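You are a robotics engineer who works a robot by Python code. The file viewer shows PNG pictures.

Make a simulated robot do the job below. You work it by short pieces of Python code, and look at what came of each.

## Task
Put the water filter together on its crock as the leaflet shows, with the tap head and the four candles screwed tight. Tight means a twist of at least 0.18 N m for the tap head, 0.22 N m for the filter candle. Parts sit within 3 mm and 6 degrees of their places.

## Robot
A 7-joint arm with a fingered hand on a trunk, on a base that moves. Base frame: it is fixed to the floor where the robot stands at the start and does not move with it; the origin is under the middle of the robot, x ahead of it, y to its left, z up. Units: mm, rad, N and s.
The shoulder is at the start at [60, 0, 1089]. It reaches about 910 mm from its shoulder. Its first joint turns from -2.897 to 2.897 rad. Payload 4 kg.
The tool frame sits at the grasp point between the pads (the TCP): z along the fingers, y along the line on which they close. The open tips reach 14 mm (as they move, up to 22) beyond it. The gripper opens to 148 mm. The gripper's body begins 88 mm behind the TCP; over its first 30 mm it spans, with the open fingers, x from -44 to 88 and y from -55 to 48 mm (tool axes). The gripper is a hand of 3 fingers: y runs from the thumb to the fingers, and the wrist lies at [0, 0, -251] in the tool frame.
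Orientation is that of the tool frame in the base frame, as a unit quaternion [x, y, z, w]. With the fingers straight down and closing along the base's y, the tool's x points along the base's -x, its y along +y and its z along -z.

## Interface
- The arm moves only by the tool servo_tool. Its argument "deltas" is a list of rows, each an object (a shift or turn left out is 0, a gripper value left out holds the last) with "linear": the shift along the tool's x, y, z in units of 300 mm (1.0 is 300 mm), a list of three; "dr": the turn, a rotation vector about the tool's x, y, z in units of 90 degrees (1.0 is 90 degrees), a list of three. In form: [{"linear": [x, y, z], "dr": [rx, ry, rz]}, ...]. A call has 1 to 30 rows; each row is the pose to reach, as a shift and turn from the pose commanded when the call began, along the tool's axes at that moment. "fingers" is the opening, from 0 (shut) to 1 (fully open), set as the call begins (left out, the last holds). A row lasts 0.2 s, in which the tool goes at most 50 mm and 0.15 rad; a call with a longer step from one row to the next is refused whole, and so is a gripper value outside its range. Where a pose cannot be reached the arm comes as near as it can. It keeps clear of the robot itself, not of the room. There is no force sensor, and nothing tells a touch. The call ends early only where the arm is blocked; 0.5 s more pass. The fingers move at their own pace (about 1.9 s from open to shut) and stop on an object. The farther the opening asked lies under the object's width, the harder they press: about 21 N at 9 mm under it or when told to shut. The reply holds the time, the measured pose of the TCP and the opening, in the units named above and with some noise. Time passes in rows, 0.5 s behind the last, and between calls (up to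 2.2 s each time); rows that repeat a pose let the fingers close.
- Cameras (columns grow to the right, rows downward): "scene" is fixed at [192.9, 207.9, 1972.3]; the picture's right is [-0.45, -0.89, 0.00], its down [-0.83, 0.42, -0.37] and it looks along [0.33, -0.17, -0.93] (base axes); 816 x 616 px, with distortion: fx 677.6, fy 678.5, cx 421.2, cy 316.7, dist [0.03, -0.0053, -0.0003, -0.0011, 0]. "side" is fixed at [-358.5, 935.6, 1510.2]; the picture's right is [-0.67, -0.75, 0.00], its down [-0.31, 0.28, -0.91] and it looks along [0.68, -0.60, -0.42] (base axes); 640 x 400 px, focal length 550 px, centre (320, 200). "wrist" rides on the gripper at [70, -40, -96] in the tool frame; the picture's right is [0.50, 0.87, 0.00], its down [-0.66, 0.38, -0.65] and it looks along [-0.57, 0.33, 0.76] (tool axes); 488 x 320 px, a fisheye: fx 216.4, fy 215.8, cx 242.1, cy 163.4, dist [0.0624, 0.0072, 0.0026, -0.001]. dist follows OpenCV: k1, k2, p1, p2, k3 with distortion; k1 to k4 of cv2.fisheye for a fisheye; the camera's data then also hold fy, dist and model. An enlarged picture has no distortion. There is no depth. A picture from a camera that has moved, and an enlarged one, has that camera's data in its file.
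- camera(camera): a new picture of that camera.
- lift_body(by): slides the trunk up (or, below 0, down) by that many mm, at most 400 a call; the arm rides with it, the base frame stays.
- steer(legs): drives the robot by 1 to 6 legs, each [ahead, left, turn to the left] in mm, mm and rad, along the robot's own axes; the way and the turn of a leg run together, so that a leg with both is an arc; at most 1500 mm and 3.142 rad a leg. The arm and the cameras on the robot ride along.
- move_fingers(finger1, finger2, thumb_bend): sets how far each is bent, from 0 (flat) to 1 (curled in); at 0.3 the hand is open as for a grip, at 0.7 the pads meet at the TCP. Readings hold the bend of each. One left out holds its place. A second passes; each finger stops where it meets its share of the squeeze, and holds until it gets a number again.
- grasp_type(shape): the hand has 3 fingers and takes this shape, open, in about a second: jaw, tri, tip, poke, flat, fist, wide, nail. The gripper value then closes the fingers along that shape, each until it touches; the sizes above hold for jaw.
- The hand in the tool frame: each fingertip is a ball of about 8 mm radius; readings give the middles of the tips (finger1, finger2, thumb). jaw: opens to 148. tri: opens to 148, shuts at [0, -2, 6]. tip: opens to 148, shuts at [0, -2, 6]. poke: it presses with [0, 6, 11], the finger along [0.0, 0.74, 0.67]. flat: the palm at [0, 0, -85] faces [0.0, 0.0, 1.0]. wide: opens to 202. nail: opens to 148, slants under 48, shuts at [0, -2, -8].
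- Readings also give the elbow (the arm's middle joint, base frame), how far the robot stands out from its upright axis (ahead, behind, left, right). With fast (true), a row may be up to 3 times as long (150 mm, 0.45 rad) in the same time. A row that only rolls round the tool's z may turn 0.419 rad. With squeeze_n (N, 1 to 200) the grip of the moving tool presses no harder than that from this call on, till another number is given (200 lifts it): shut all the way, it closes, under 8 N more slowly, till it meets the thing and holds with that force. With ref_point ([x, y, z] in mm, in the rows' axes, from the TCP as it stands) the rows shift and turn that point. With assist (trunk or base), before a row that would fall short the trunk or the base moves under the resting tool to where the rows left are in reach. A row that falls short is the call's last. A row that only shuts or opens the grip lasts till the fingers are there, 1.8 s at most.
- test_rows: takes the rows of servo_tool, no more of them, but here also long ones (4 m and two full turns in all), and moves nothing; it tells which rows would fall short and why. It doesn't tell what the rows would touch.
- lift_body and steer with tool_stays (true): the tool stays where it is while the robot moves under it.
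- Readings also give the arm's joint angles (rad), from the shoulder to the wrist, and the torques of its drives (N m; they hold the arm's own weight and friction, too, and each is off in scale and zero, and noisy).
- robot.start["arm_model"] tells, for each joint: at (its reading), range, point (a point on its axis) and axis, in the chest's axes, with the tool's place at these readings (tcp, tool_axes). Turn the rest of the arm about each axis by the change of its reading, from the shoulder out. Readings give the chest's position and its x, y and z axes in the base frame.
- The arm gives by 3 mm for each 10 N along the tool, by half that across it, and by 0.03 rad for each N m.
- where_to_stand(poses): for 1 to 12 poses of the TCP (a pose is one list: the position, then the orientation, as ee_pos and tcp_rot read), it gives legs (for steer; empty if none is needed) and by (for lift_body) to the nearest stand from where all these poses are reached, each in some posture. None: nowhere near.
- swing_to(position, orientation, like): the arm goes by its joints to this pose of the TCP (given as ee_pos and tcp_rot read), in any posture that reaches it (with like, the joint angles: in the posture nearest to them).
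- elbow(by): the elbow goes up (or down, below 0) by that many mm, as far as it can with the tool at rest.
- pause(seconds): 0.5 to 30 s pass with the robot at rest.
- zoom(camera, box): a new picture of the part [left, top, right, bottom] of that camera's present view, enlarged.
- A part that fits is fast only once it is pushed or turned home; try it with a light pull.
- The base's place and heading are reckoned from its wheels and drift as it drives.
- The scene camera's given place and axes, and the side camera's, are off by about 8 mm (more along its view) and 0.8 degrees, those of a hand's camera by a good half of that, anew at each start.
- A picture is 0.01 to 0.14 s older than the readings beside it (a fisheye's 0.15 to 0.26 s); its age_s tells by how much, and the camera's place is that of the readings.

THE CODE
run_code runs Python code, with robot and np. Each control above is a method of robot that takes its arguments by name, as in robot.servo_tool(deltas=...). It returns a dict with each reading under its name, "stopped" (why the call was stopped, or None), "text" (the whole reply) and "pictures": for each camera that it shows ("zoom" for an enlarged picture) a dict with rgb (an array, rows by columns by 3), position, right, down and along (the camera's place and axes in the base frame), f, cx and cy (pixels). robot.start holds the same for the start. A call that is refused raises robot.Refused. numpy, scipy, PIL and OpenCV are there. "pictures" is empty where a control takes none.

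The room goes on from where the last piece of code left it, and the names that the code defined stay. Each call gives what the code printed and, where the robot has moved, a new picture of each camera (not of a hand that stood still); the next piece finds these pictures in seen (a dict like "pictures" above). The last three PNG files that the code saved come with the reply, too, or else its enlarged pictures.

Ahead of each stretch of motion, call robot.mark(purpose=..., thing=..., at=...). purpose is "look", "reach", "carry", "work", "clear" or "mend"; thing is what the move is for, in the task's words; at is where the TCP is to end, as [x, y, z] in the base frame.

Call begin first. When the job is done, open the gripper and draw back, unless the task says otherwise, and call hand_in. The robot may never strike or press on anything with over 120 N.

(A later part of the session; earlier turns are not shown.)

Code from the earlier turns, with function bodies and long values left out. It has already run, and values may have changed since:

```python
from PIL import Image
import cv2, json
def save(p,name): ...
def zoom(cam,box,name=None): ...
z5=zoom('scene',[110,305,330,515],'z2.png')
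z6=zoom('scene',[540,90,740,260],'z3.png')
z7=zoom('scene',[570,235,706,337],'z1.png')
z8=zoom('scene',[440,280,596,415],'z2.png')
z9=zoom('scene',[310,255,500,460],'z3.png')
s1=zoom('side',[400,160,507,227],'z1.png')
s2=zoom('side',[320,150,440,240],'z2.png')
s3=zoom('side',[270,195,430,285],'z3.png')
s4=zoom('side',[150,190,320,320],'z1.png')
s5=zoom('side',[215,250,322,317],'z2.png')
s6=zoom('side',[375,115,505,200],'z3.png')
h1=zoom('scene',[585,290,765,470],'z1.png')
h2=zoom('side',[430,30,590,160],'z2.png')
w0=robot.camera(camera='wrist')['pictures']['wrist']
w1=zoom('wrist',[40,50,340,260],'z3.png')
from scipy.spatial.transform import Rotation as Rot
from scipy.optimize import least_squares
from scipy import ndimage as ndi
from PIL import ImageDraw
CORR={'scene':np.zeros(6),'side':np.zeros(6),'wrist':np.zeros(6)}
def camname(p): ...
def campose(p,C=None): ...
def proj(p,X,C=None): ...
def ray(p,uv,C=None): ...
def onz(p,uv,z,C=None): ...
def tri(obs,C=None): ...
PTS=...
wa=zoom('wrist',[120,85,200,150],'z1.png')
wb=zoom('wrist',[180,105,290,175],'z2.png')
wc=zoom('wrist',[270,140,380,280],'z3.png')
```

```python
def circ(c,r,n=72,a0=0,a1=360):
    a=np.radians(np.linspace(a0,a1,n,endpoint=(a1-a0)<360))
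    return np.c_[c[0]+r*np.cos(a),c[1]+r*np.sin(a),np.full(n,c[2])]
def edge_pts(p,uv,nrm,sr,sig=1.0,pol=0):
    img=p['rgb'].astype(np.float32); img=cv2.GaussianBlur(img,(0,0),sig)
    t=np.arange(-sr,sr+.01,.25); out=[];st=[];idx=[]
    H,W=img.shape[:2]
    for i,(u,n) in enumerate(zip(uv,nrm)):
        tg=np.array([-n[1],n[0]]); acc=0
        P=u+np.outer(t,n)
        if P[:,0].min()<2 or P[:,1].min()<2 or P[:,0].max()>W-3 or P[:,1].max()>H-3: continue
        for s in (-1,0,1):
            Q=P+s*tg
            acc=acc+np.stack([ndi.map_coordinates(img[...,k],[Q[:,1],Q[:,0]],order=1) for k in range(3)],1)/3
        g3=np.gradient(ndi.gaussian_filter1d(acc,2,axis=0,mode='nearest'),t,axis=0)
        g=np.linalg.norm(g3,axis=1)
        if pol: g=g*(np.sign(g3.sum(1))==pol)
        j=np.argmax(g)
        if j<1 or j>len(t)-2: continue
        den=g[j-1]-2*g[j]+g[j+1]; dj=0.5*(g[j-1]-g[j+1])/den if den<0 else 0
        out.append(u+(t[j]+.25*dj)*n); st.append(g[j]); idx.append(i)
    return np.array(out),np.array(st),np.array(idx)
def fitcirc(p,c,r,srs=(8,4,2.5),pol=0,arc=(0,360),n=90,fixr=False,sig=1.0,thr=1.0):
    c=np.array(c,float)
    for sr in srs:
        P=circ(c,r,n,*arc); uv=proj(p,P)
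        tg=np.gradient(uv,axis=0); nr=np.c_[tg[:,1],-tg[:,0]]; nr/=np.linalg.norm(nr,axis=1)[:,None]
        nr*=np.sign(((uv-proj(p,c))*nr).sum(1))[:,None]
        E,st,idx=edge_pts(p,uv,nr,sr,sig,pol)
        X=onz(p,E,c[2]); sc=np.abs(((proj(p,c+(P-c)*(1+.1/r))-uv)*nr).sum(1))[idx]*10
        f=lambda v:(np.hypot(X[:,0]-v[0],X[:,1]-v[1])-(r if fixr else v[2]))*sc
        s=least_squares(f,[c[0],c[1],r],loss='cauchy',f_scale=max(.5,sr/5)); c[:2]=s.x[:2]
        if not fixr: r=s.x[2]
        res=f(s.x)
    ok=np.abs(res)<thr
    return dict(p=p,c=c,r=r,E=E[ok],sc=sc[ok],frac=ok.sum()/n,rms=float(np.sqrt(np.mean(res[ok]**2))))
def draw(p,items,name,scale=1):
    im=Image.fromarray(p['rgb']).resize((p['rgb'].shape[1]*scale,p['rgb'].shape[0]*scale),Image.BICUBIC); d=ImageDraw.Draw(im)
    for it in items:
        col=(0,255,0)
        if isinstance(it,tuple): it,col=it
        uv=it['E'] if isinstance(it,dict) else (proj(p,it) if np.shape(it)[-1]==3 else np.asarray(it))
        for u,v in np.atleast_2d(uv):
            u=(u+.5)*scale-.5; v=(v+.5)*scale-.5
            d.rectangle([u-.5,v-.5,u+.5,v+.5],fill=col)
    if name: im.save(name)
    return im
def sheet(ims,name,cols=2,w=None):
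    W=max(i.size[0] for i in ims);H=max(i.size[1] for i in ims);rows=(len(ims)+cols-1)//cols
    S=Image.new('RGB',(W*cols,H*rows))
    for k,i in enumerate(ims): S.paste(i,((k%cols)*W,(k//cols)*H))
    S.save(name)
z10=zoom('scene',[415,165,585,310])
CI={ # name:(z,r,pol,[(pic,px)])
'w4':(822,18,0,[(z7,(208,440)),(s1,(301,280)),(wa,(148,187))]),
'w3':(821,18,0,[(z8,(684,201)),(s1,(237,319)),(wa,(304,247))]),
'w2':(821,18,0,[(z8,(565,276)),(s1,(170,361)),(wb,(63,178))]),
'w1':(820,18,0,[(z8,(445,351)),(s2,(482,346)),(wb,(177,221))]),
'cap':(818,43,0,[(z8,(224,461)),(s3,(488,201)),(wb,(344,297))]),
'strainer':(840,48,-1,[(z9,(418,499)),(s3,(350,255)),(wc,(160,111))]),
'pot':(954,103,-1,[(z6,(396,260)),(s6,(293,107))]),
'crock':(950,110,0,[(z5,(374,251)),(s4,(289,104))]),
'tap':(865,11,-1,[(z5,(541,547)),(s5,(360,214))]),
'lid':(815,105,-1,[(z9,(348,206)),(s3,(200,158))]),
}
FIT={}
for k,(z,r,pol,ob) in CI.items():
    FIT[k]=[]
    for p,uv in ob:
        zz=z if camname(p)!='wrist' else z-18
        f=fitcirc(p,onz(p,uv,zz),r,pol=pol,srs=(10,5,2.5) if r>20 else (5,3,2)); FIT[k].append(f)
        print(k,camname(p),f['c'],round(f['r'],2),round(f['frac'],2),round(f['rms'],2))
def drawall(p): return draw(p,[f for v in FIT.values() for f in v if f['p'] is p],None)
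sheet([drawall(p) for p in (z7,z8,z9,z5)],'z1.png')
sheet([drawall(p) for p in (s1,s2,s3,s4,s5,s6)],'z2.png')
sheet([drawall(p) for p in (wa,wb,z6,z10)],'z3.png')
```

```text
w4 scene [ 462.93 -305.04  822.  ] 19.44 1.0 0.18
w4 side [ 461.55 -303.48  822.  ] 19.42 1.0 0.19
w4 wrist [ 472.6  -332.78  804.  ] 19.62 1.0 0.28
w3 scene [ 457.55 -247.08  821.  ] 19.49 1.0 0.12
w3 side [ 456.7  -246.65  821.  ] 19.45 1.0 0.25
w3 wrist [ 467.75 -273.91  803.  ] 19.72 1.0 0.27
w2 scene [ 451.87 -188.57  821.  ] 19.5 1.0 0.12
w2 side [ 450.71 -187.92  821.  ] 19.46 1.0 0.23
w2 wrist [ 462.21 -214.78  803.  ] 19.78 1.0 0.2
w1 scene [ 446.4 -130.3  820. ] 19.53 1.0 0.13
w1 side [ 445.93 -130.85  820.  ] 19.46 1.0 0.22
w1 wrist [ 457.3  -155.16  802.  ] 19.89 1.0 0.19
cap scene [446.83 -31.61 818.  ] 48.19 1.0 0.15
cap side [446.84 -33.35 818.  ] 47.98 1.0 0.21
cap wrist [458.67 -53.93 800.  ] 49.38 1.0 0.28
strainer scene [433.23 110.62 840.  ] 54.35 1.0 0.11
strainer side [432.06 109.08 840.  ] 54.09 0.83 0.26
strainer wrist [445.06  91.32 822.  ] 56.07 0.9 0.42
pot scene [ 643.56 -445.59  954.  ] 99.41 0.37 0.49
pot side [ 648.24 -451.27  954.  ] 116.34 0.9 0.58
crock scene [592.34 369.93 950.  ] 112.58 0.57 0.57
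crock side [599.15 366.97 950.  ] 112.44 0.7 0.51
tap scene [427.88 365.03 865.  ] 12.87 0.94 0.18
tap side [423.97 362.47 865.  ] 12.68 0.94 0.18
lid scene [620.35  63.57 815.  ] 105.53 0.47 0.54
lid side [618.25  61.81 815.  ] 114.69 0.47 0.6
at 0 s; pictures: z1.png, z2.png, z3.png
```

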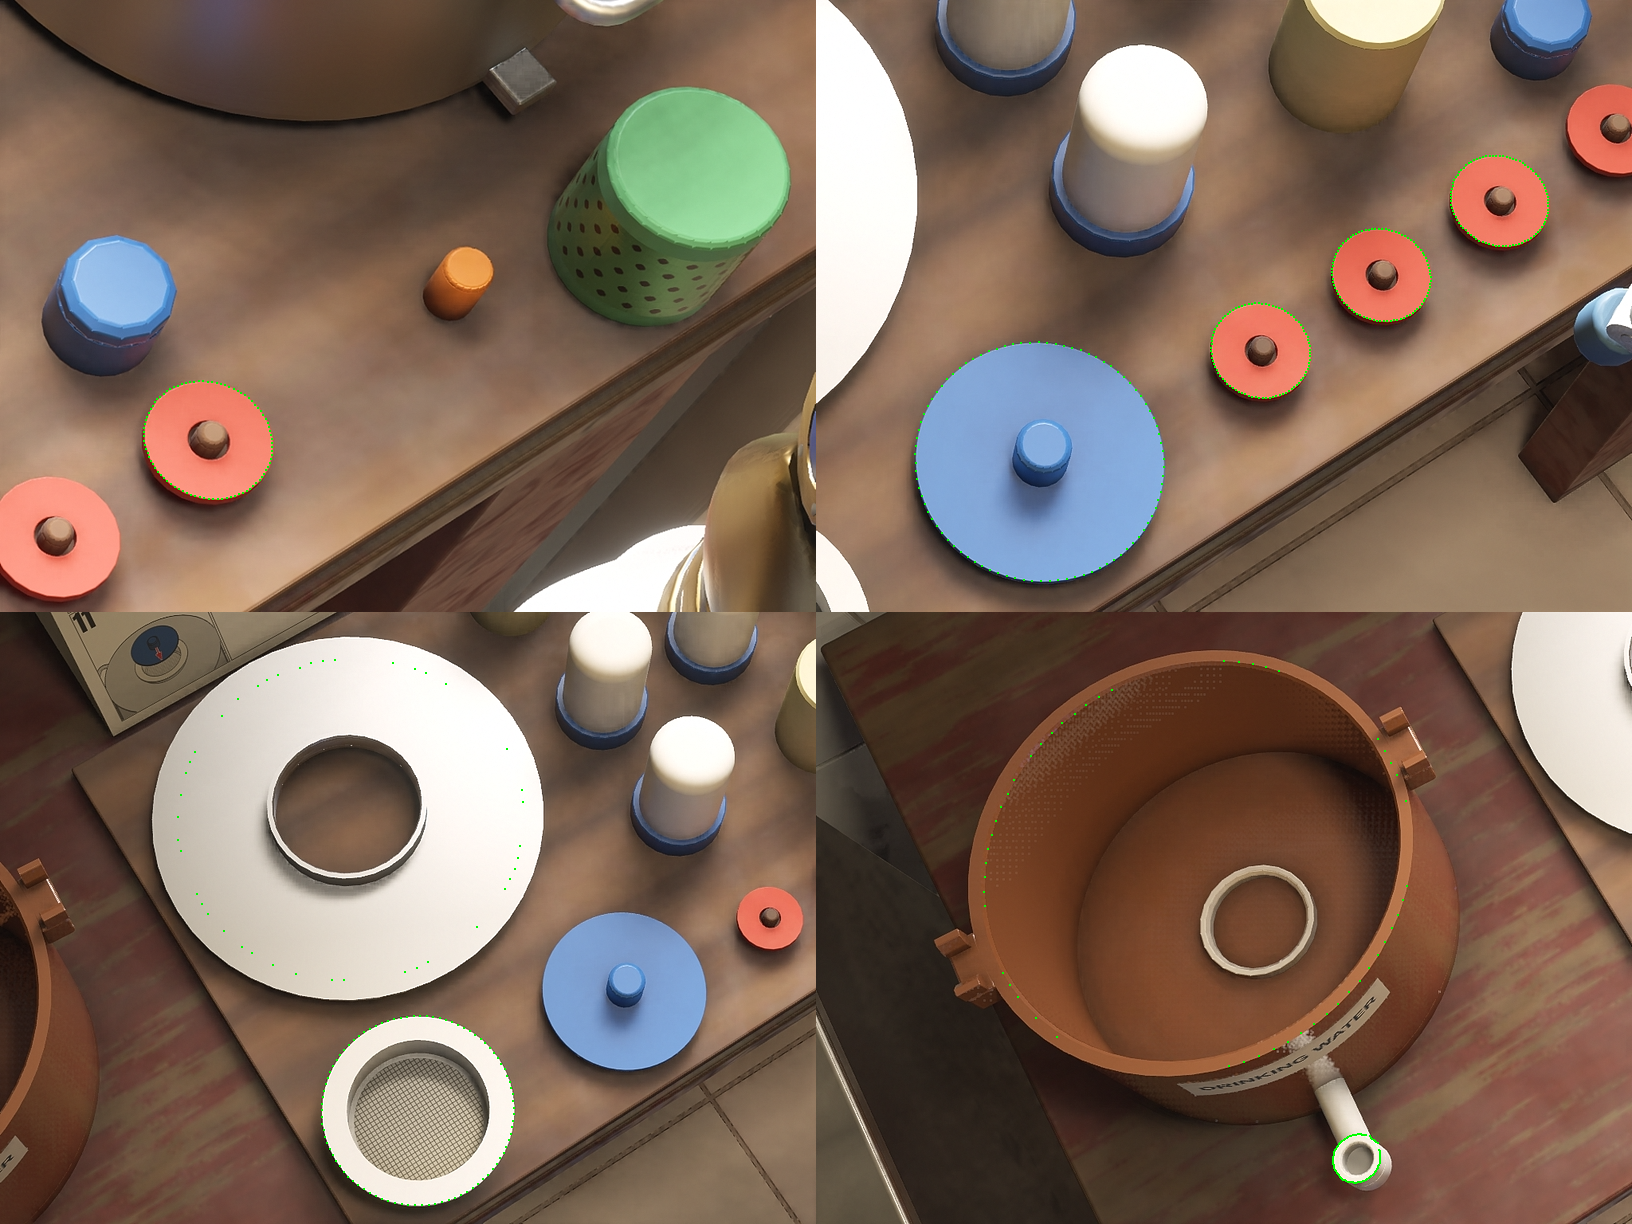

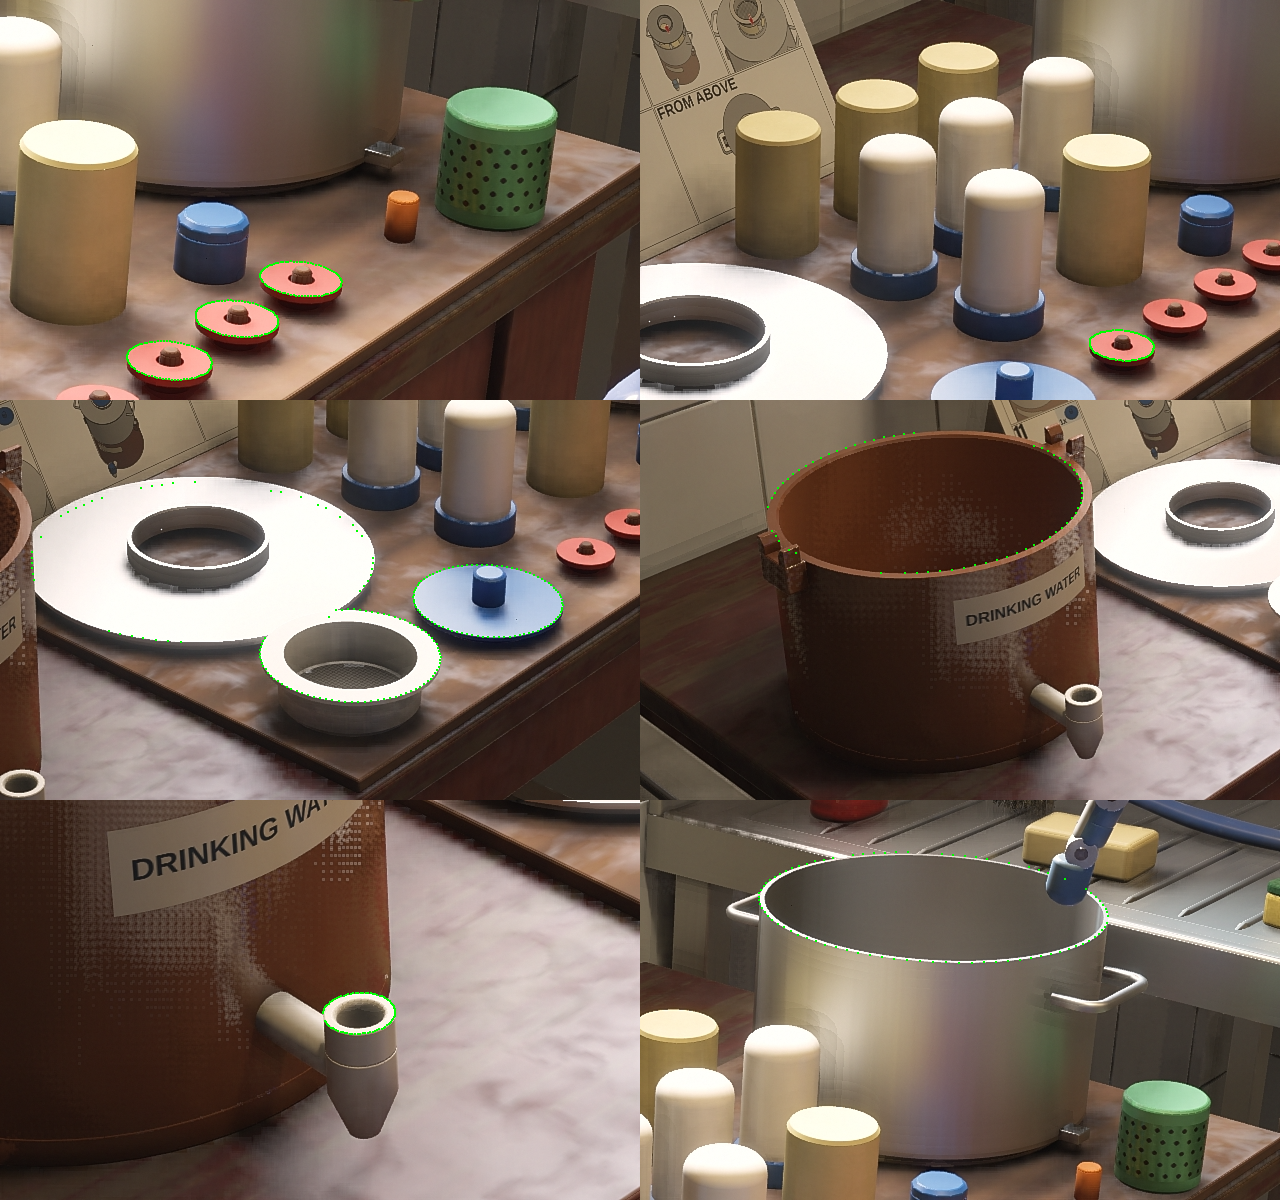

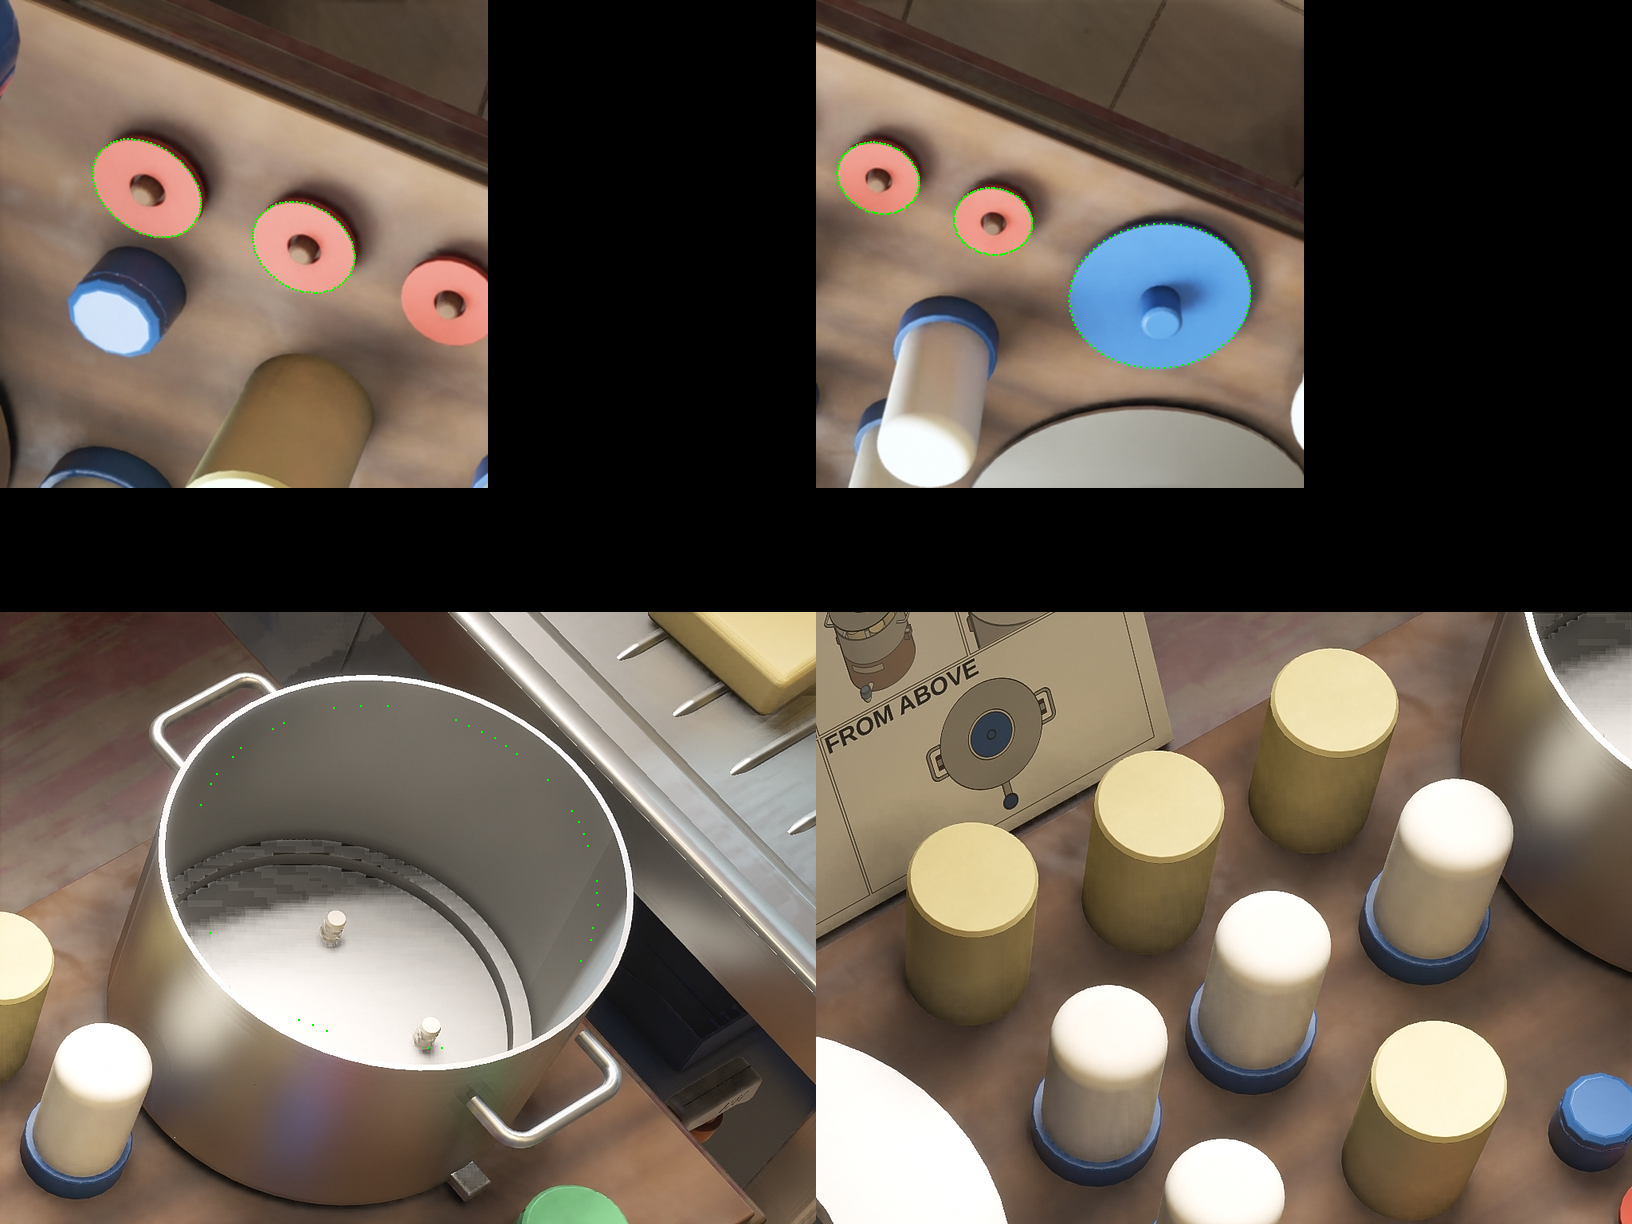

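```python
def initcirc(p,pts,z):
    X=onz(p,np.array(pts,float),z)
    A=np.c_[2*X[:,:2],np.ones(len(X))]; s=np.linalg.lstsq(A,(X[:,:2]**2).sum(1),rcond=None)[0]
    return np.array([s[0],s[1],z]),float(np.sqrt(s[2]+s[0]**2+s[1]**2))
def fc(p,pts,z,**k):
    c,r=initcirc(p,pts,z); k.setdefault('srs',(3.5,2.5,2)); return fitcirc(p,c,r,**k)
FIT['pot']=[fc(z6,[(160,225),(370,63),(634,285),(430,458)],954,pol=-1),fc(s6,[(119,99),(467,117),(270,54),(325,162)],954,pol=-1)]
FIT['crock']=[fc(z5,[(153,290),(400,38),(597,215),(350,463)],950,pol=-1),fc(s4,[(126,118),(453,91),(300,31),(260,177)],950,pol=-1)]
FIT['crock_in']=[fc(z5,[(168,285),(400,50),(585,215),(345,449)],950,pol=1),fc(s4,[(138,118),(443,93),(300,37),(260,171)],950,pol=1)]
FIT['lid']=[fc(z9,[(152,208),(345,24),(544,205),(345,388)],815,pol=-1),fc(s3,[(375,158),(200,77),(200,242),(60,110)],815,pol=-1)]
FIT['ring']=[fc(z5,[(384,308),(501,308),(443,252),(443,365)],820,pol=-1)]
for k in ['pot','crock','crock_in','lid','ring']:
    for f in FIT[k]: print(k,camname(f['p']),f['c'],round(f['r'],2),round(f['frac'],2),round(f['rms'],2))
def toolpose(r): return np.array(r['ee_pos'],float),Rot.from_quat(r['tcp_rot']).as_matrix()
p0,R0=toolpose(robot.start)
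tips0=p0+np.array(robot.start['fingertips'])@R0.T; print(tips0)
def dots(p,X,name=None,scale=1): return draw(p,[(np.array(X),(255,0,0))],name,scale)
# point features: name -> list of (pic,px,sigma px)
PF={
'head':[(z7,(117,280),1.5),(s1,(212,216),1.5),(wa,(111,322),1.5)],
'plug':[(z7,(468,267),1.5),(s1,(403,196),1.5)],
'green':[(z7,(698,165),2),(s1,(502,104),2)],
'knob':[(z8,(228,445),1.5),(s3,(489,172),1.5),(wb,(345,323),1.5)],
'sl1':[(z10,(157,263),1.5),(s2,(138,125),1.5)],
'sl2':[(z10,(344,191),1.5),(s2,(237,93),1.5)],
'sl3':[(z10,(519,86),1.5),(s2,(319,55),1.5)],
'sl4':[(z10,(623,466),1.5),(s2,(467,150),1.5)],
}
KNOWN=[(h1,(163,210),tips0[1],6),(h2,(175,318),tips0[1],5),(h1,(378,540),tips0[0],6),(h2,(345,362),tips0[0],5)]
SAME=[['w1','w2','w3','w4'],['crock','crock_in'],['sl1','sl2','sl3','sl4']]
def bundle(verbose=True,use=None):
    names=[k for k in FIT if len(FIT[k])>1 and (use is None or k in use)]; pn=list(PF)
    x0=np.r_[CORR['scene'],CORR['side'],CORR['wrist']]
    for k in names: x0=np.r_[x0,EST.get(k,np.r_[FIT[k][0]['c'],FIT[k][0]['r']])]
    for k in pn: x0=np.r_[x0,tri([(a,b) for a,b,_ in PF[k]])[0]]
    def unpack(x):
        C={'scene':x[:6],'side':x[6:12],'wrist':x[12:18]}; V={}; i=18
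        for k in names: V[k]=x[i:i+4]; i+=4
        for k in pn: V[k]=x[i:i+3]; i+=3
        return C,V
    def res(x):
        C,V=unpack(x); R=[]
        for c,s in (('scene',1),('side',1),('wrist',.55)):
            R+= [C[c][:3]/(np.array([5,5,9])*s),C[c][3:]/(.009*s)]
        for k in names:
            v=V[k]
            for f in FIT[k]:
                X=onz(f['p'],f['E'],v[2],C); R.append((np.hypot(X[:,0]-v[0],X[:,1]-v[1])-v[3])*f['sc']/(.5*np.sqrt(len(X)/5)))
        for k in pn:
            for p,uv,s in PF[k]: R.append((proj(p,V[k],C)-uv)/s)
        for p,uv,X,s in KNOWN: R.append((proj(p,X,C)-uv)/s)
        for g in SAME:
            z=np.array([V[k][2] for k in g if k in V]); R.append((z-z.mean())/.1)
        return np.concatenate(R)
    s=least_squares(res,x0,x_scale='jac',loss='soft_l1',f_scale=2)
    C,V=unpack(s.x)
    for c in C: CORR[c]=C[c].copy()
    EST.update({k:v.copy() for k,v in V.items()})
    sd=np.sqrt(np.diag(np.linalg.inv(s.jac.T@s.jac))); _,SD=unpack(sd)
    if verbose:
        print('cost',s.cost)
        for c in C: print(c,C[c][:3],np.degrees(C[c][3:]))
        for k in V: print(k,V[k],SD[k])
        for p,uv,X,sg in KNOWN: print(proj(p,X)-uv,end=' ')
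EST={}
bundle()
sheet([dots(h1,tips0),dots(h2,tips0),dots(w1,tips0),drawall(z5)],'z1.png')
```

```text
pot scene [ 646.33 -448.3   954.  ] 115.36 0.67 0.63
pot side [ 648.25 -451.28  954.  ] 116.34 0.92 0.58
crock scene [596.72 372.21 950.  ] 117.21 0.94 0.46
crock side [596.21 364.89 950.  ] 116.0 0.68 0.41
crock_in scene [596.81 371.18 950.  ] 109.96 0.87 0.34
crock_in side [596.26 364.94 950.  ] 109.4 0.93 0.34
lid scene [623.23  64.67 815.  ] 119.35 1.0 0.38
lid side [624.21  59.65 815.  ] 119.2 0.84 0.41
ring scene [592.84 372.22 820.  ] 33.41 1.0 0.18
[[ 207.69 -160.5  1096.24]
 [ 349.99 -159.8  1095.46]
 [ 278.29 -283.7  1096.1 ]]
cost 26.714617774959468
scene [ 6.32 -1.68  8.02] [0.63 0.24 0.02]
side [ 0.66  2.87 -2.33] [-0.14  0.03  0.24]
wrist [0.72 3.95 3.93] [ 0.51 -0.19 -0.06]
w4 [ 478.43 -334.04  796.73   19.91] [2.19 2.39 3.18 0.12]
w3 [ 472.66 -274.17  796.76   19.92] [2.1  2.2  3.18 0.13]
w2 [ 466.88 -214.32  796.76   19.93] [2.03 2.05 3.18 0.13]
w1 [ 461.09 -154.41  796.78   19.94] [1.97 1.94 3.18 0.13]
cap [461.27 -53.44 796.06  49.14] [1.95 1.92 3.18 0.28]
strainer [447.26  91.44 818.38  55.35] [1.94 2.13 3.11 0.32]
pot [ 664.4  -479.49  934.71  118.36] [3.14 3.11 2.76 0.68]
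crock [610.33 356.58 935.76 118.35] [2.69 3.27 2.74 0.67]
tap [441.56 349.74 843.64  13.03] [2.2  3.04 3.03 0.11]
lid [640.04  44.25 795.71 121.39] [2.69 2.34 3.23 0.68]
crock_in [610.53 355.81 935.7  111.17] [2.69 3.27 2.75 0.63]
head [ 532.82 -330.53  813.67] [2.46 2.48 3.25]
plug [ 488.47 -433.76  808.3 ] [2.43 2.91 3.37]
green [ 475.59 -495.66  846.4 ] [2.52 3.28 3.4 ]
knob [461.25 -53.62 816.29] [2.01 1.96 3.24]
sl1 [ 733.6 -118.9  870.6] [3.22 2.44 3.04]
sl2 [ 728.53 -209.25  870.6 ] [3.25 2.52 3.04]
sl3 [ 740.5  -305.68  870.6 ] [3.39 2.75 3.04]
sl4 [ 557.48 -249.55  870.6 ] [2.48 2.33 3.04]
[3.35 6.64] [ 0.48 -1.37] [-4.54 -6.43] [-2.73 -1.27]
at 0 s; pictures: z1.png
```

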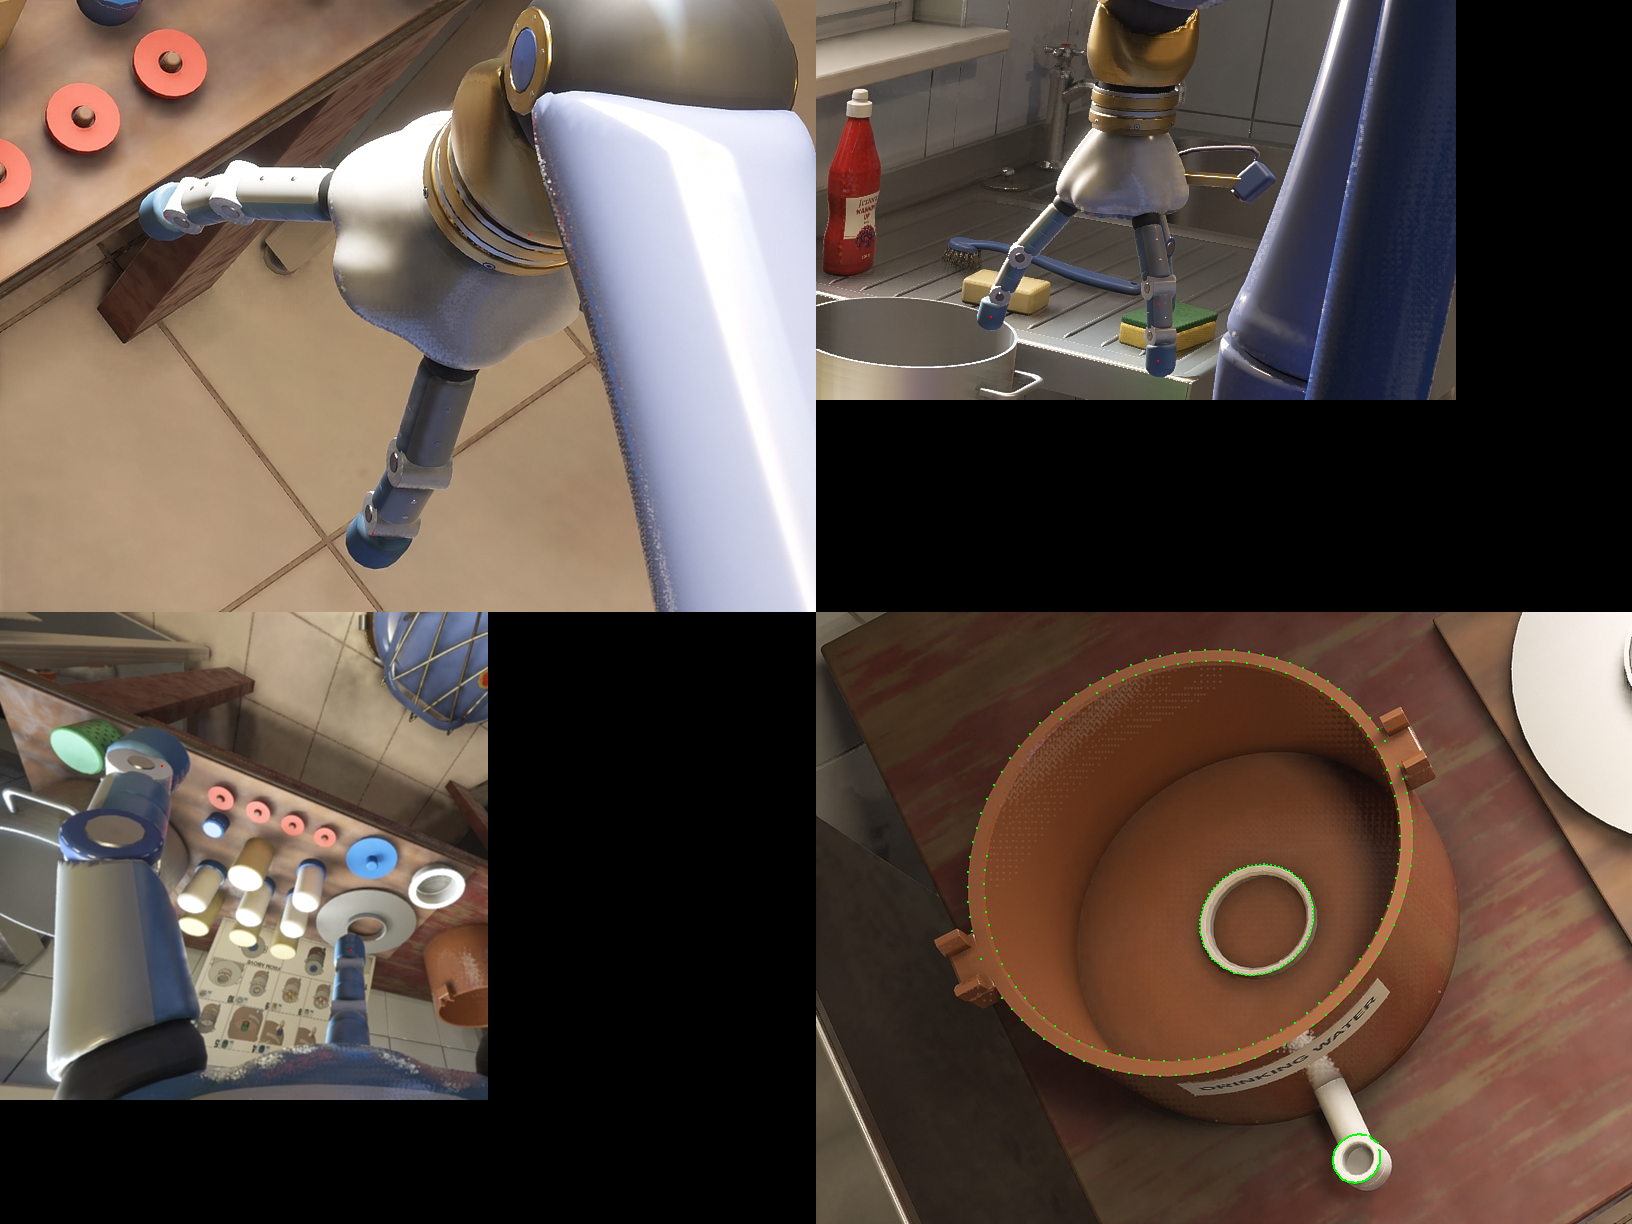

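```python
def zat(p,uv,xy):
    o,d=ray(p,uv); d=d[0]; t=((np.array(xy[:2])-o[:2])@d[:2])/(d[:2]@d[:2]); return (o+t*d)[2]
def front(p,c,r):
    o,_=campose(p); u=o[:2]-np.array(c[:2]); return np.array(c[:2])+r*u/np.linalg.norm(u)
def rad(p,uv,c):
    o,d=ray(p,uv); d=d[0]; n=np.array([-d[1],d[0]]); n/=np.linalg.norm(n); return (np.array(c[:2])-o[:2])@n
def cyl(name,p,L,Rr,bot):
    c=EST[name]; a,b=rad(p,L,c),rad(p,Rr,c); r=abs(a-b)/2
    print(name,'r',round(r,2),'off',round((a+b)/2,2),'top',round(c[2],1),'bot',round(zat(p,bot,front(p,c,r)),1))
cyl('plug',s1,(385.5,220),(418,220),(401,242.5))
cyl('head',s1,(174.5,250),(247,250),(210,284))
cyl('green',s1,(439,170),(551,170),(490,230))
cyl('sl4',s1,(14,230),(131,230),(68,324))
cyl('sl1',s2,(95,190),(180,190),(137,257))
cyl('knob',s3,(472,190),(506,190),(489,209))
cyl('tap',s5,(325,245),(397,245),(362,268))
cyl('crock',s4,(141,220),(456,200),(305,372))
cyl('pot',s6,(116,200),(458,240),(300,357))
cyl('strainer',s3,(279,300),(421,300),(350,334))
cyl('w4',s1,(260,282),(342,282),(300,304))
print('pin top',zat(s1,(302,268),EST['w4']))
print('tray corner',tri([(z9,(73,157)),(wc,(44,278))]))
# candles: bases
CAND={}
for k,(pa,pb) in {'c1':((293,421),(258,150)),'c2':((457,327),(337,112)),'c3':((640,215),(418,72))}.items(): print(k,tri([(z10,pa),(s2,pb)]))
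print('c4',tri([(z8,(327,102)),(s2,(364,186))]))
a=zoom('scene',[235,455,295,510],'z1.png'); b=zoom('side',[340,190,420,240],'z2.png'); c=zoom('side',[420,185,480,225],'z3.png')
ztap,scand,splug=a,b,c
```

```text
plug r 8.1 off 0.9 top 808.3 bot 785.6
head r 18.0 off 1.3 top 813.7 bot 784.2
green r 28.05 off 1.26 top 846.4 bot 786.8
sl4 r 28.54 off 0.28 top 870.6 bot 784.9
sl1 r 29.0 off 0.09 top 870.6 bot 785.8
knob r 11.11 off 0.22 top 816.3 bot 795.3
tap r 12.93 off 0.23 top 843.6 bot 828.9
crock r 117.93 off 0.42 top 935.8 bot 775.3
pot r 118.98 off 2.43 top 934.7 bot 797.1
strainer r 43.87 off 0.7 top 818.4 bot 788.6
w4 r 19.79 off 0.14 top 796.7 bot 792.2
pin top 802.6224074110227
tray corner (array([747.95, 185.62, 784.28]), [1.0, 1.0])
c1 (array([ 635.49, -132.36,  879.68]), [0.2, 0.2])
c2 (array([ 642.67, -216.18,  880.8 ]), [0.3, 0.3])
c3 (array([ 655.44, -315.12,  879.54]), [0.2, 0.2])
c4 (array([ 549.82, -139.37,  880.3 ]), [0.3, 0.3])
at 0 s; pictures: z1.png, z2.png, z3.png
```

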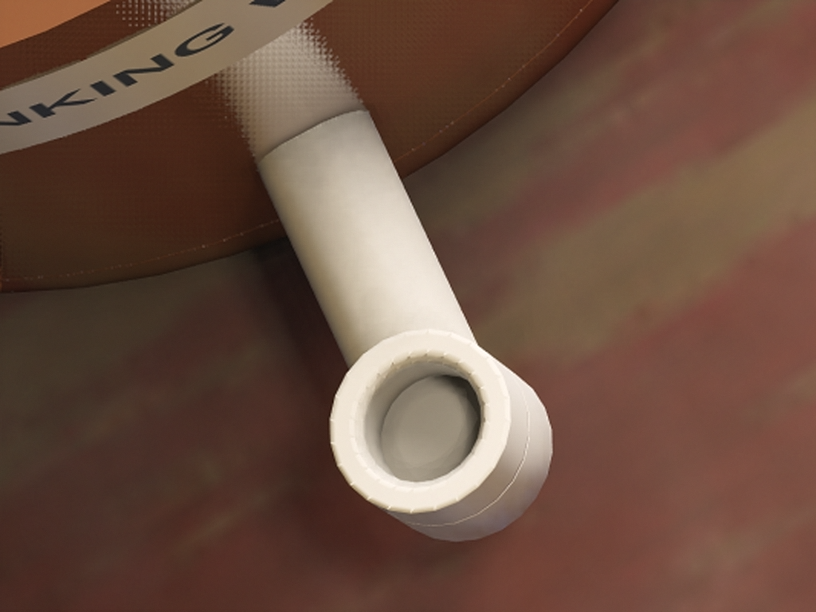

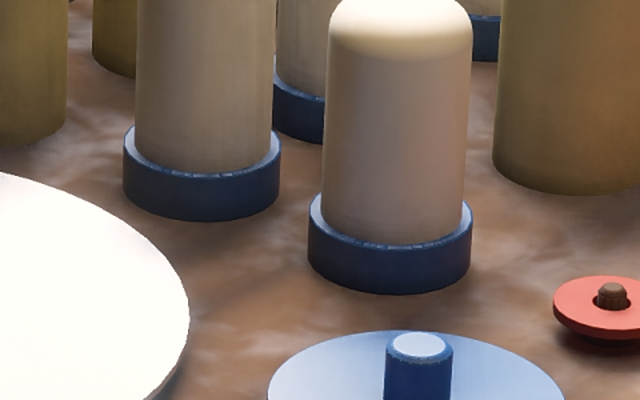

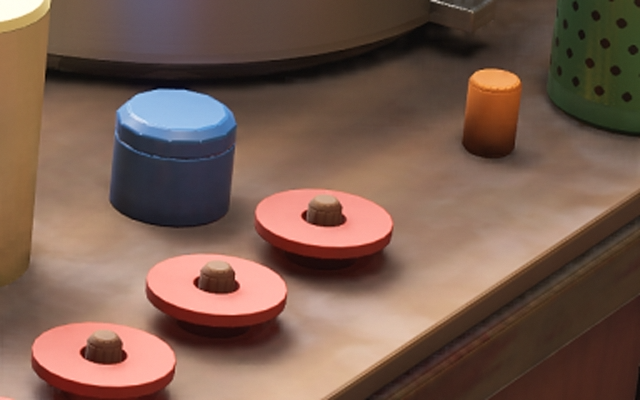

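```python
sc0=robot.start['pictures']['scene']; sd0=robot.start['pictures']['side']
for uv in [(215,594),(400,476),(82,316),(565,67),(738,260)]: print('table',onz(sc0,uv,776))
for uv in [(396,474),(738,258),(296,307)]: print('tray',onz(sc0,uv,785))
print('leaflet top',tri([(sc0,(240,157)),(sd0,(221,129))]),tri([(sc0,(453,51)),(sd0,(323,100))]), 'bottom',onz(sc0,(306,296),777),onz(sc0,(487,196),777))
print('sill',tri([(sc0,(362,24)),(sd0,(279,79))]))
print('sink corner',tri([(sc0,(790,230)),(sd0,(520,160))]))
za=zoom('scene',[400,470,700,616],'z1.png'); zb=zoom('side',[400,0,640,400],'z2.png'); zc=zoom('wrist',[230,0,470,130],'z3.png')
```

```text
table [345.78 490.84 776.  ]
table [377.61 142.98 776.  ]
table [914.75 543.22 776.  ]
table [1014.87 -580.83  776.  ]
table [ 452.21 -631.63  776.  ]
tray [382.36 148.05 785.  ]
tray [ 453.79 -627.98  785.  ]
tray [747.04 179.47 785.  ]
leaflet top (array([ 912.91,  162.71, 1041.63]), [2.3, 2.3]) (array([ 948.25, -249.05, 1044.21]), [0.3, 0.3]) bottom [763.27 153.36 777.  ] [ 801.78 -264.51  777.  ]
sill (array([ 992.87, -103.82, 1128.15]), [1.0, 1.0])
sink corner (array([ 449.14, -683.09,  865.06]), [11.9, 11.9])
at 0 s; pictures: z1.png, z2.png, z3.png
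```

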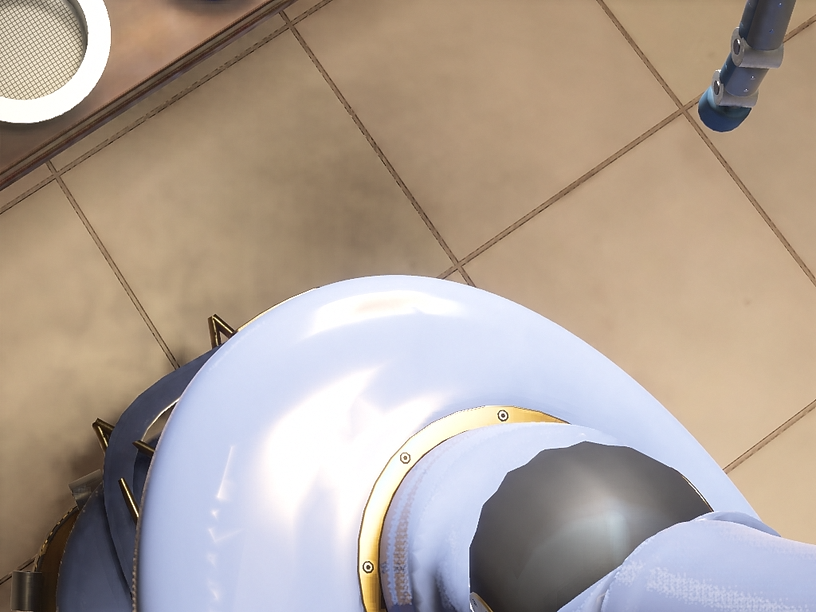

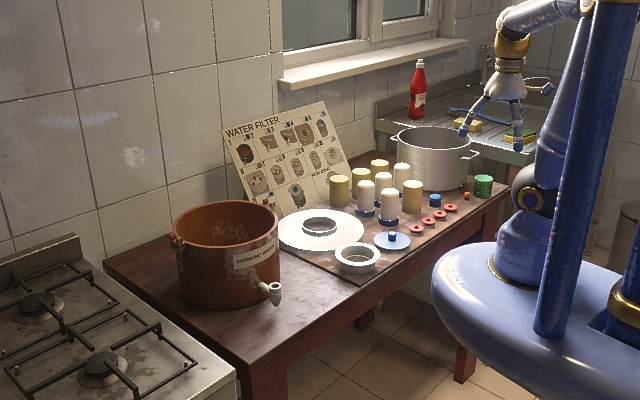

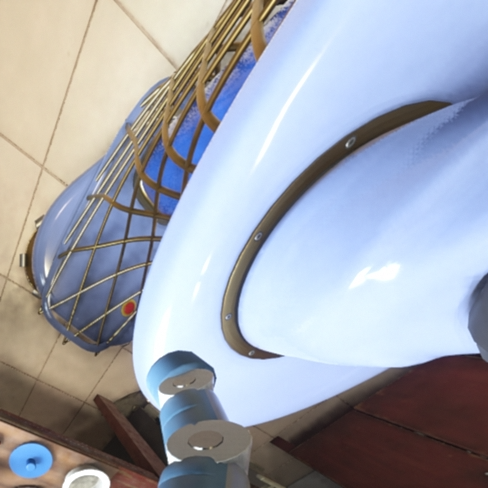

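```python
for z in (820,860,900): print(z,onz(za,np.array([(137,560),(200,370),(300,295),(390,275),(600,350),(750,500)]),z)[:,:2].round(0).tolist())
print([ (onz(sd0,(430,290),z)).round(0) for z in (820,860,900)])
AM=robot.start['arm_model']; Q0=np.array(AM['at']); AP=np.array(AM['point']); AX=np.array(AM['axis']); AX/=np.linalg.norm(AX,axis=1)[:,None]
RNG=np.array(AM['range']); T0=np.array(AM['tcp']); TR0=np.array(AM['tool_axes']).T
def fk(q,chest=(0,0,1088.3),full=False):
    R=np.eye(3); t=np.zeros(3); pts=[];axs=[]
    for i in range(7):
        pts.append(R@AP[i]+t); axs.append(R@AX[i])
        Ri=Rot.from_rotvec(AX[i]*(q[i]-Q0[i])).as_matrix()
        t=t+R@(AP[i]-Ri@AP[i]); R=R@Ri
    p=R@T0+t+np.array(chest); 
    if full: return p,R@TR0,np.array(pts)+np.array(chest),np.array(axs)
    return p,R@TR0
def Rdown(yaw):  # yaw in deg: turn about base z from the start orientation (tool x -> -x, y -> +y)
    return Rot.from_euler('z',yaw,degrees=True).as_matrix()@np.diag([-1.,1,-1])
def ik(p,R,q0,chest):
    def f(q):
        a,b=fk(q,chest); return np.r_[a-p,300*Rot.from_matrix(b@R.T).as_rotvec(),1.0*(q-q0)]
    s=least_squares(f,np.clip(q0,RNG[:,0]+1e-3,RNG[:,1]-1e-3),bounds=(RNG[:,0],RNG[:,1]))
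    return s.x,np.linalg.norm(s.fun[:6])
print(fk(Q0,full=True)[2])
TG={'plug':(488,-434,800),'tap':(441,350,855),'green':(476,-496,835),'crockc':(610,356,835),'crockhi':(610,356,1150),'potrim':(580,-400,915),'sl3':(740,-306,855),'sl3hi':(740,-306,980),'stud':(665,400,940),'studhi':(665,400,1180)}
for ch in [(0,0,1088),(100,0,1088),(130,0,1088),(130,0,1150)]:
    print(ch)
    for k,v in TG.items():
        q,e=ik(np.array(v,float),Rdown(0),Q0,ch); print('  ',k,q,round(e,1))
```

```text
820 [[147.0, 169.0], [220.0, 88.0], [231.0, 15.0], [216.0, -39.0], [123.0, -128.0], [15.0, -159.0]]
860 [[148.0, 170.0], [220.0, 92.0], [229.0, 21.0], [216.0, -31.0], [126.0, -116.0], [21.0, -147.0]]
900 [[150.0, 171.0], [219.0, 96.0], [228.0, 28.0], [215.0, -23.0], [128.0, -105.0], [28.0, -134.0]]
[array([229.,  88., 820.]), array([194., 137., 860.]), array([160., 186., 900.])]
[[  60.     0.   926.6]
 [  60.     0.  1088.5]
 [  37.6   -1.1 1187. ]
 [  14.2  -25.  1423. ]
 [ 103.6  -88.6 1423.8]
 [ 278.9 -200.8 1352.7]
 [ 278.9 -200.8 1282.7]]
(0, 0, 1088)
   plug [ 0.67  1.14 -0.25  1.03  0.27  1.   -2.5 ] 0.0
   tap [-0.95  0.79 -0.3   1.57  0.29  0.82 -1.04] 0.0
   green [ 0.79  1.26 -0.27  0.67  0.27  1.24 -2.53] 0.0
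   crockc [-0.65  1.32 -0.27  0.55  0.28  1.3  -1.07] 0.1
   crockhi [-0.62  1.01 -0.43  0.22  0.39  1.83 -1.04] 49.1
   potrim [ 0.6   1.25 -0.28  0.43  0.27  1.48 -2.28] 0.1
   sl3 [ 0.38  1.45 -0.42  0.22  0.43  1.36 -2.04] 62.9
   sl3hi [ 0.37  1.28 -0.47  0.22  0.46  1.51 -2.04] 73.3
   stud [-0.63  1.33 -0.41  0.22  0.41  1.5  -1.03] 52.7
   studhi [-0.62  1.   -0.33  0.22  0.3   1.7  -1.02] 108.6
(100, 0, 1088)
   plug [ 0.77  0.95 -0.24  1.44  0.27  0.79 -2.68] 0.0
   tap [-1.14  0.64 -0.31  1.88  0.3   0.67 -0.92] 0.0
   green [ 0.86  1.01 -0.27  1.19  0.28  0.98 -2.73] 0.0
   crockc [-0.84  0.97 -0.29  1.28  0.3   0.94 -1.08] 0.0
   crockhi [-0.77  0.8  -0.33  0.58  0.24  1.78 -0.98] 0.0
   potrim [ 0.58  0.87 -0.33  1.21  0.28  1.11 -2.49] 0.0
   sl3 [ 0.42  1.29 -0.27  0.53  0.27  1.34 -2.13] 0.1
   sl3hi [ 0.45  1.25 -0.31  0.22  0.29  1.66 -2.09] 5.5
   stud [-0.75  1.13 -0.29  0.6   0.27  1.43 -0.98] 0.0
   studhi [-0.72  0.97 -0.42  0.22  0.38  1.86 -0.95] 52.4
(130, 0, 1088)
   plug [ 0.81  0.91 -0.23  1.52  0.27  0.74 -2.73] 0.0
   tap [-1.2   0.6  -0.31  1.95  0.3   0.63 -0.87] 0.0
   green [ 0.89  0.96 -0.27  1.28  0.28  0.93 -2.79] 0.0
   crockc [-0.89  0.91 -0.29  1.41  0.3   0.87 -1.07] 0.0
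   crockhi [-0.85  0.66 -0.34  0.83  0.21  1.67 -0.96] 0.0
   potrim [ 0.59  0.81 -0.34  1.33  0.29  1.05 -2.55] 0.0
   sl3 [ 0.39  1.13 -0.28  0.87  0.28  1.17 -2.2 ] 0.0
   sl3hi [ 0.4   1.02 -0.32  0.7   0.27  1.45 -2.17] 0.0
   stud [-0.82  1.   -0.3   0.87  0.26  1.31 -0.98] 0.0
   studhi [-0.75  0.96 -0.43  0.22  0.38  1.91 -0.92] 36.3
(130, 0, 1150)
   plug [ 0.86  1.04 -0.16  1.48  0.23  0.64 -2.7 ] 0.0
   tap [-1.19  0.75 -0.3   1.94  0.42  0.51 -0.98] 0.0
   green [ 0.92  1.08 -0.22  1.26  0.26  0.83 -2.77] 0.0
   crockc [-0.88  1.03 -0.28  1.39  0.34  0.77 -1.09] 0.0
   crockhi [-0.88  0.64 -0.32  1.07  0.19  1.46 -0.98] 0.0
   potrim [ 0.62  0.9  -0.29  1.36  0.28  0.92 -2.55] 0.0
   sl3 [ 0.4   1.24 -0.26  0.85  0.27  1.08 -2.19] 0.0
   sl3hi [ 0.39  1.06 -0.3   0.82  0.27  1.29 -2.19] 0.0
   stud [-0.83  1.06 -0.29  0.93  0.27  1.18 -1.  ] 0.0
   studhi [-0.74  1.04 -0.35  0.22  0.32  1.86 -0.91] 13.8
at 0 s; pictures: none, as the robot has not moved
```

```python
hs=zoom('side',[445,65,555,155],'z1.png')
def onplane(p,uv,P0,n):
    o,d=ray(p,uv); t=((P0-o)@n)/(d@n); return o+d*t[:,None]
def rz(p,uvs,az,P0=p0,off=0):
    u=np.array([np.cos(np.radians(az)),np.sin(np.radians(az)),0]); n=np.array([-u[1],u[0],0])
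    X=onplane(p,uvs,P0+off*n,n)-P0; return np.c_[X@u,-X[:,2]]
print(rz(h2,[(175,318),(182,297),(202,257),(248,207)],30,off=0))
print(rz(h2,[(182,297),(202,257)],30,off=11))
print(rz(h2,[(239,188),(275,130),(273,88),(270,45),(359,130),(375,190)],54))
print(rz(h2,[(438,162),(459,177),(435,203),(416,188),(440,148)],210))
r=robot.camera(camera='side'); print(r.keys()); print(r['text'])
```

```text
[[ 82.69   7.45]
 [ 79.2   -9.89]
 [ 67.74 -42.75]
 [ 38.73 -83.79]]
[[ 78.65 -13.24]
 [ 67.3  -45.82]]
[[  50.76 -102.48]
 [  29.03 -144.41]
 [  34.63 -174.6 ]
 [  40.94 -204.86]
 [ -34.73 -142.8 ]
 [ -54.21  -97.94]]
[[  87.79 -126.27]
 [ 103.47 -116.54]
 [  90.53  -96.63]
 [  76.04 -106.56]
 [  87.51 -136.3 ]]
dict_keys(['stopped', 'text', 'taken', 'pictures'])
taken
at 0 s; pictures: z1.png
```

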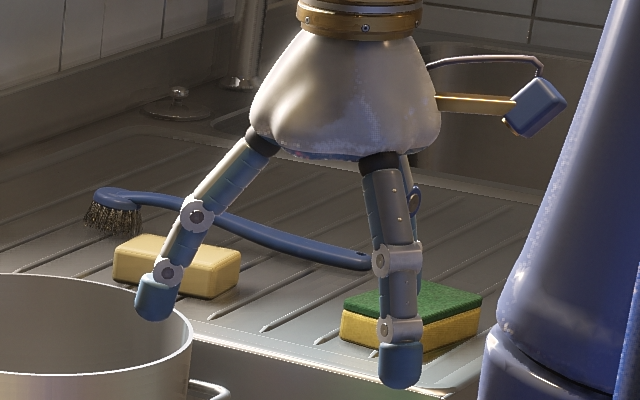

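```python
robot.mark(purpose='reach',thing='orange tap plug',at=[488,-434,800])
r=robot.steer(legs=[[120,15,0]])
print(r['text'])
LAST=r
```

```text
time_s: 1.7
ee_pos: [399.9, -186.8, 1101.8]
tcp_rot: [0.002, 1.0, 0.0, 0.001]
width: 147.8
shape: jaw
bend: [0.3, 0.3, 0.3]
fingertips: [[71.0, 40.7, 5.6], [-71.3, 41.4, 6.1], [0.4, -82.5, 5.6]]
joint angles: [-0.045, -0.223, -0.675, 2.079, -0.147, 1.243, -2.14]
joint torques: [0.08, -2.89, 1.13, -5.8, -0.09, 0.02, 0.01]
elbow: [135.6, -9.7, 1424.7]
trunk travel left (down, up): [-524.0, 66.0]
robot x, y, heading: [123.0, 10.8, -0.007]
stands out: [362.0, 315.0, 321.0, 291.0]
chest position: [121.9, 14.4, 1088.9]
chest axes: [[1.0, -0.0032, -0.0002], [0.0032, 1.0, -0.0002], [0.0002, 0.0002, 1.0]]
at 2 s; pictures: scene, wrist, side
```

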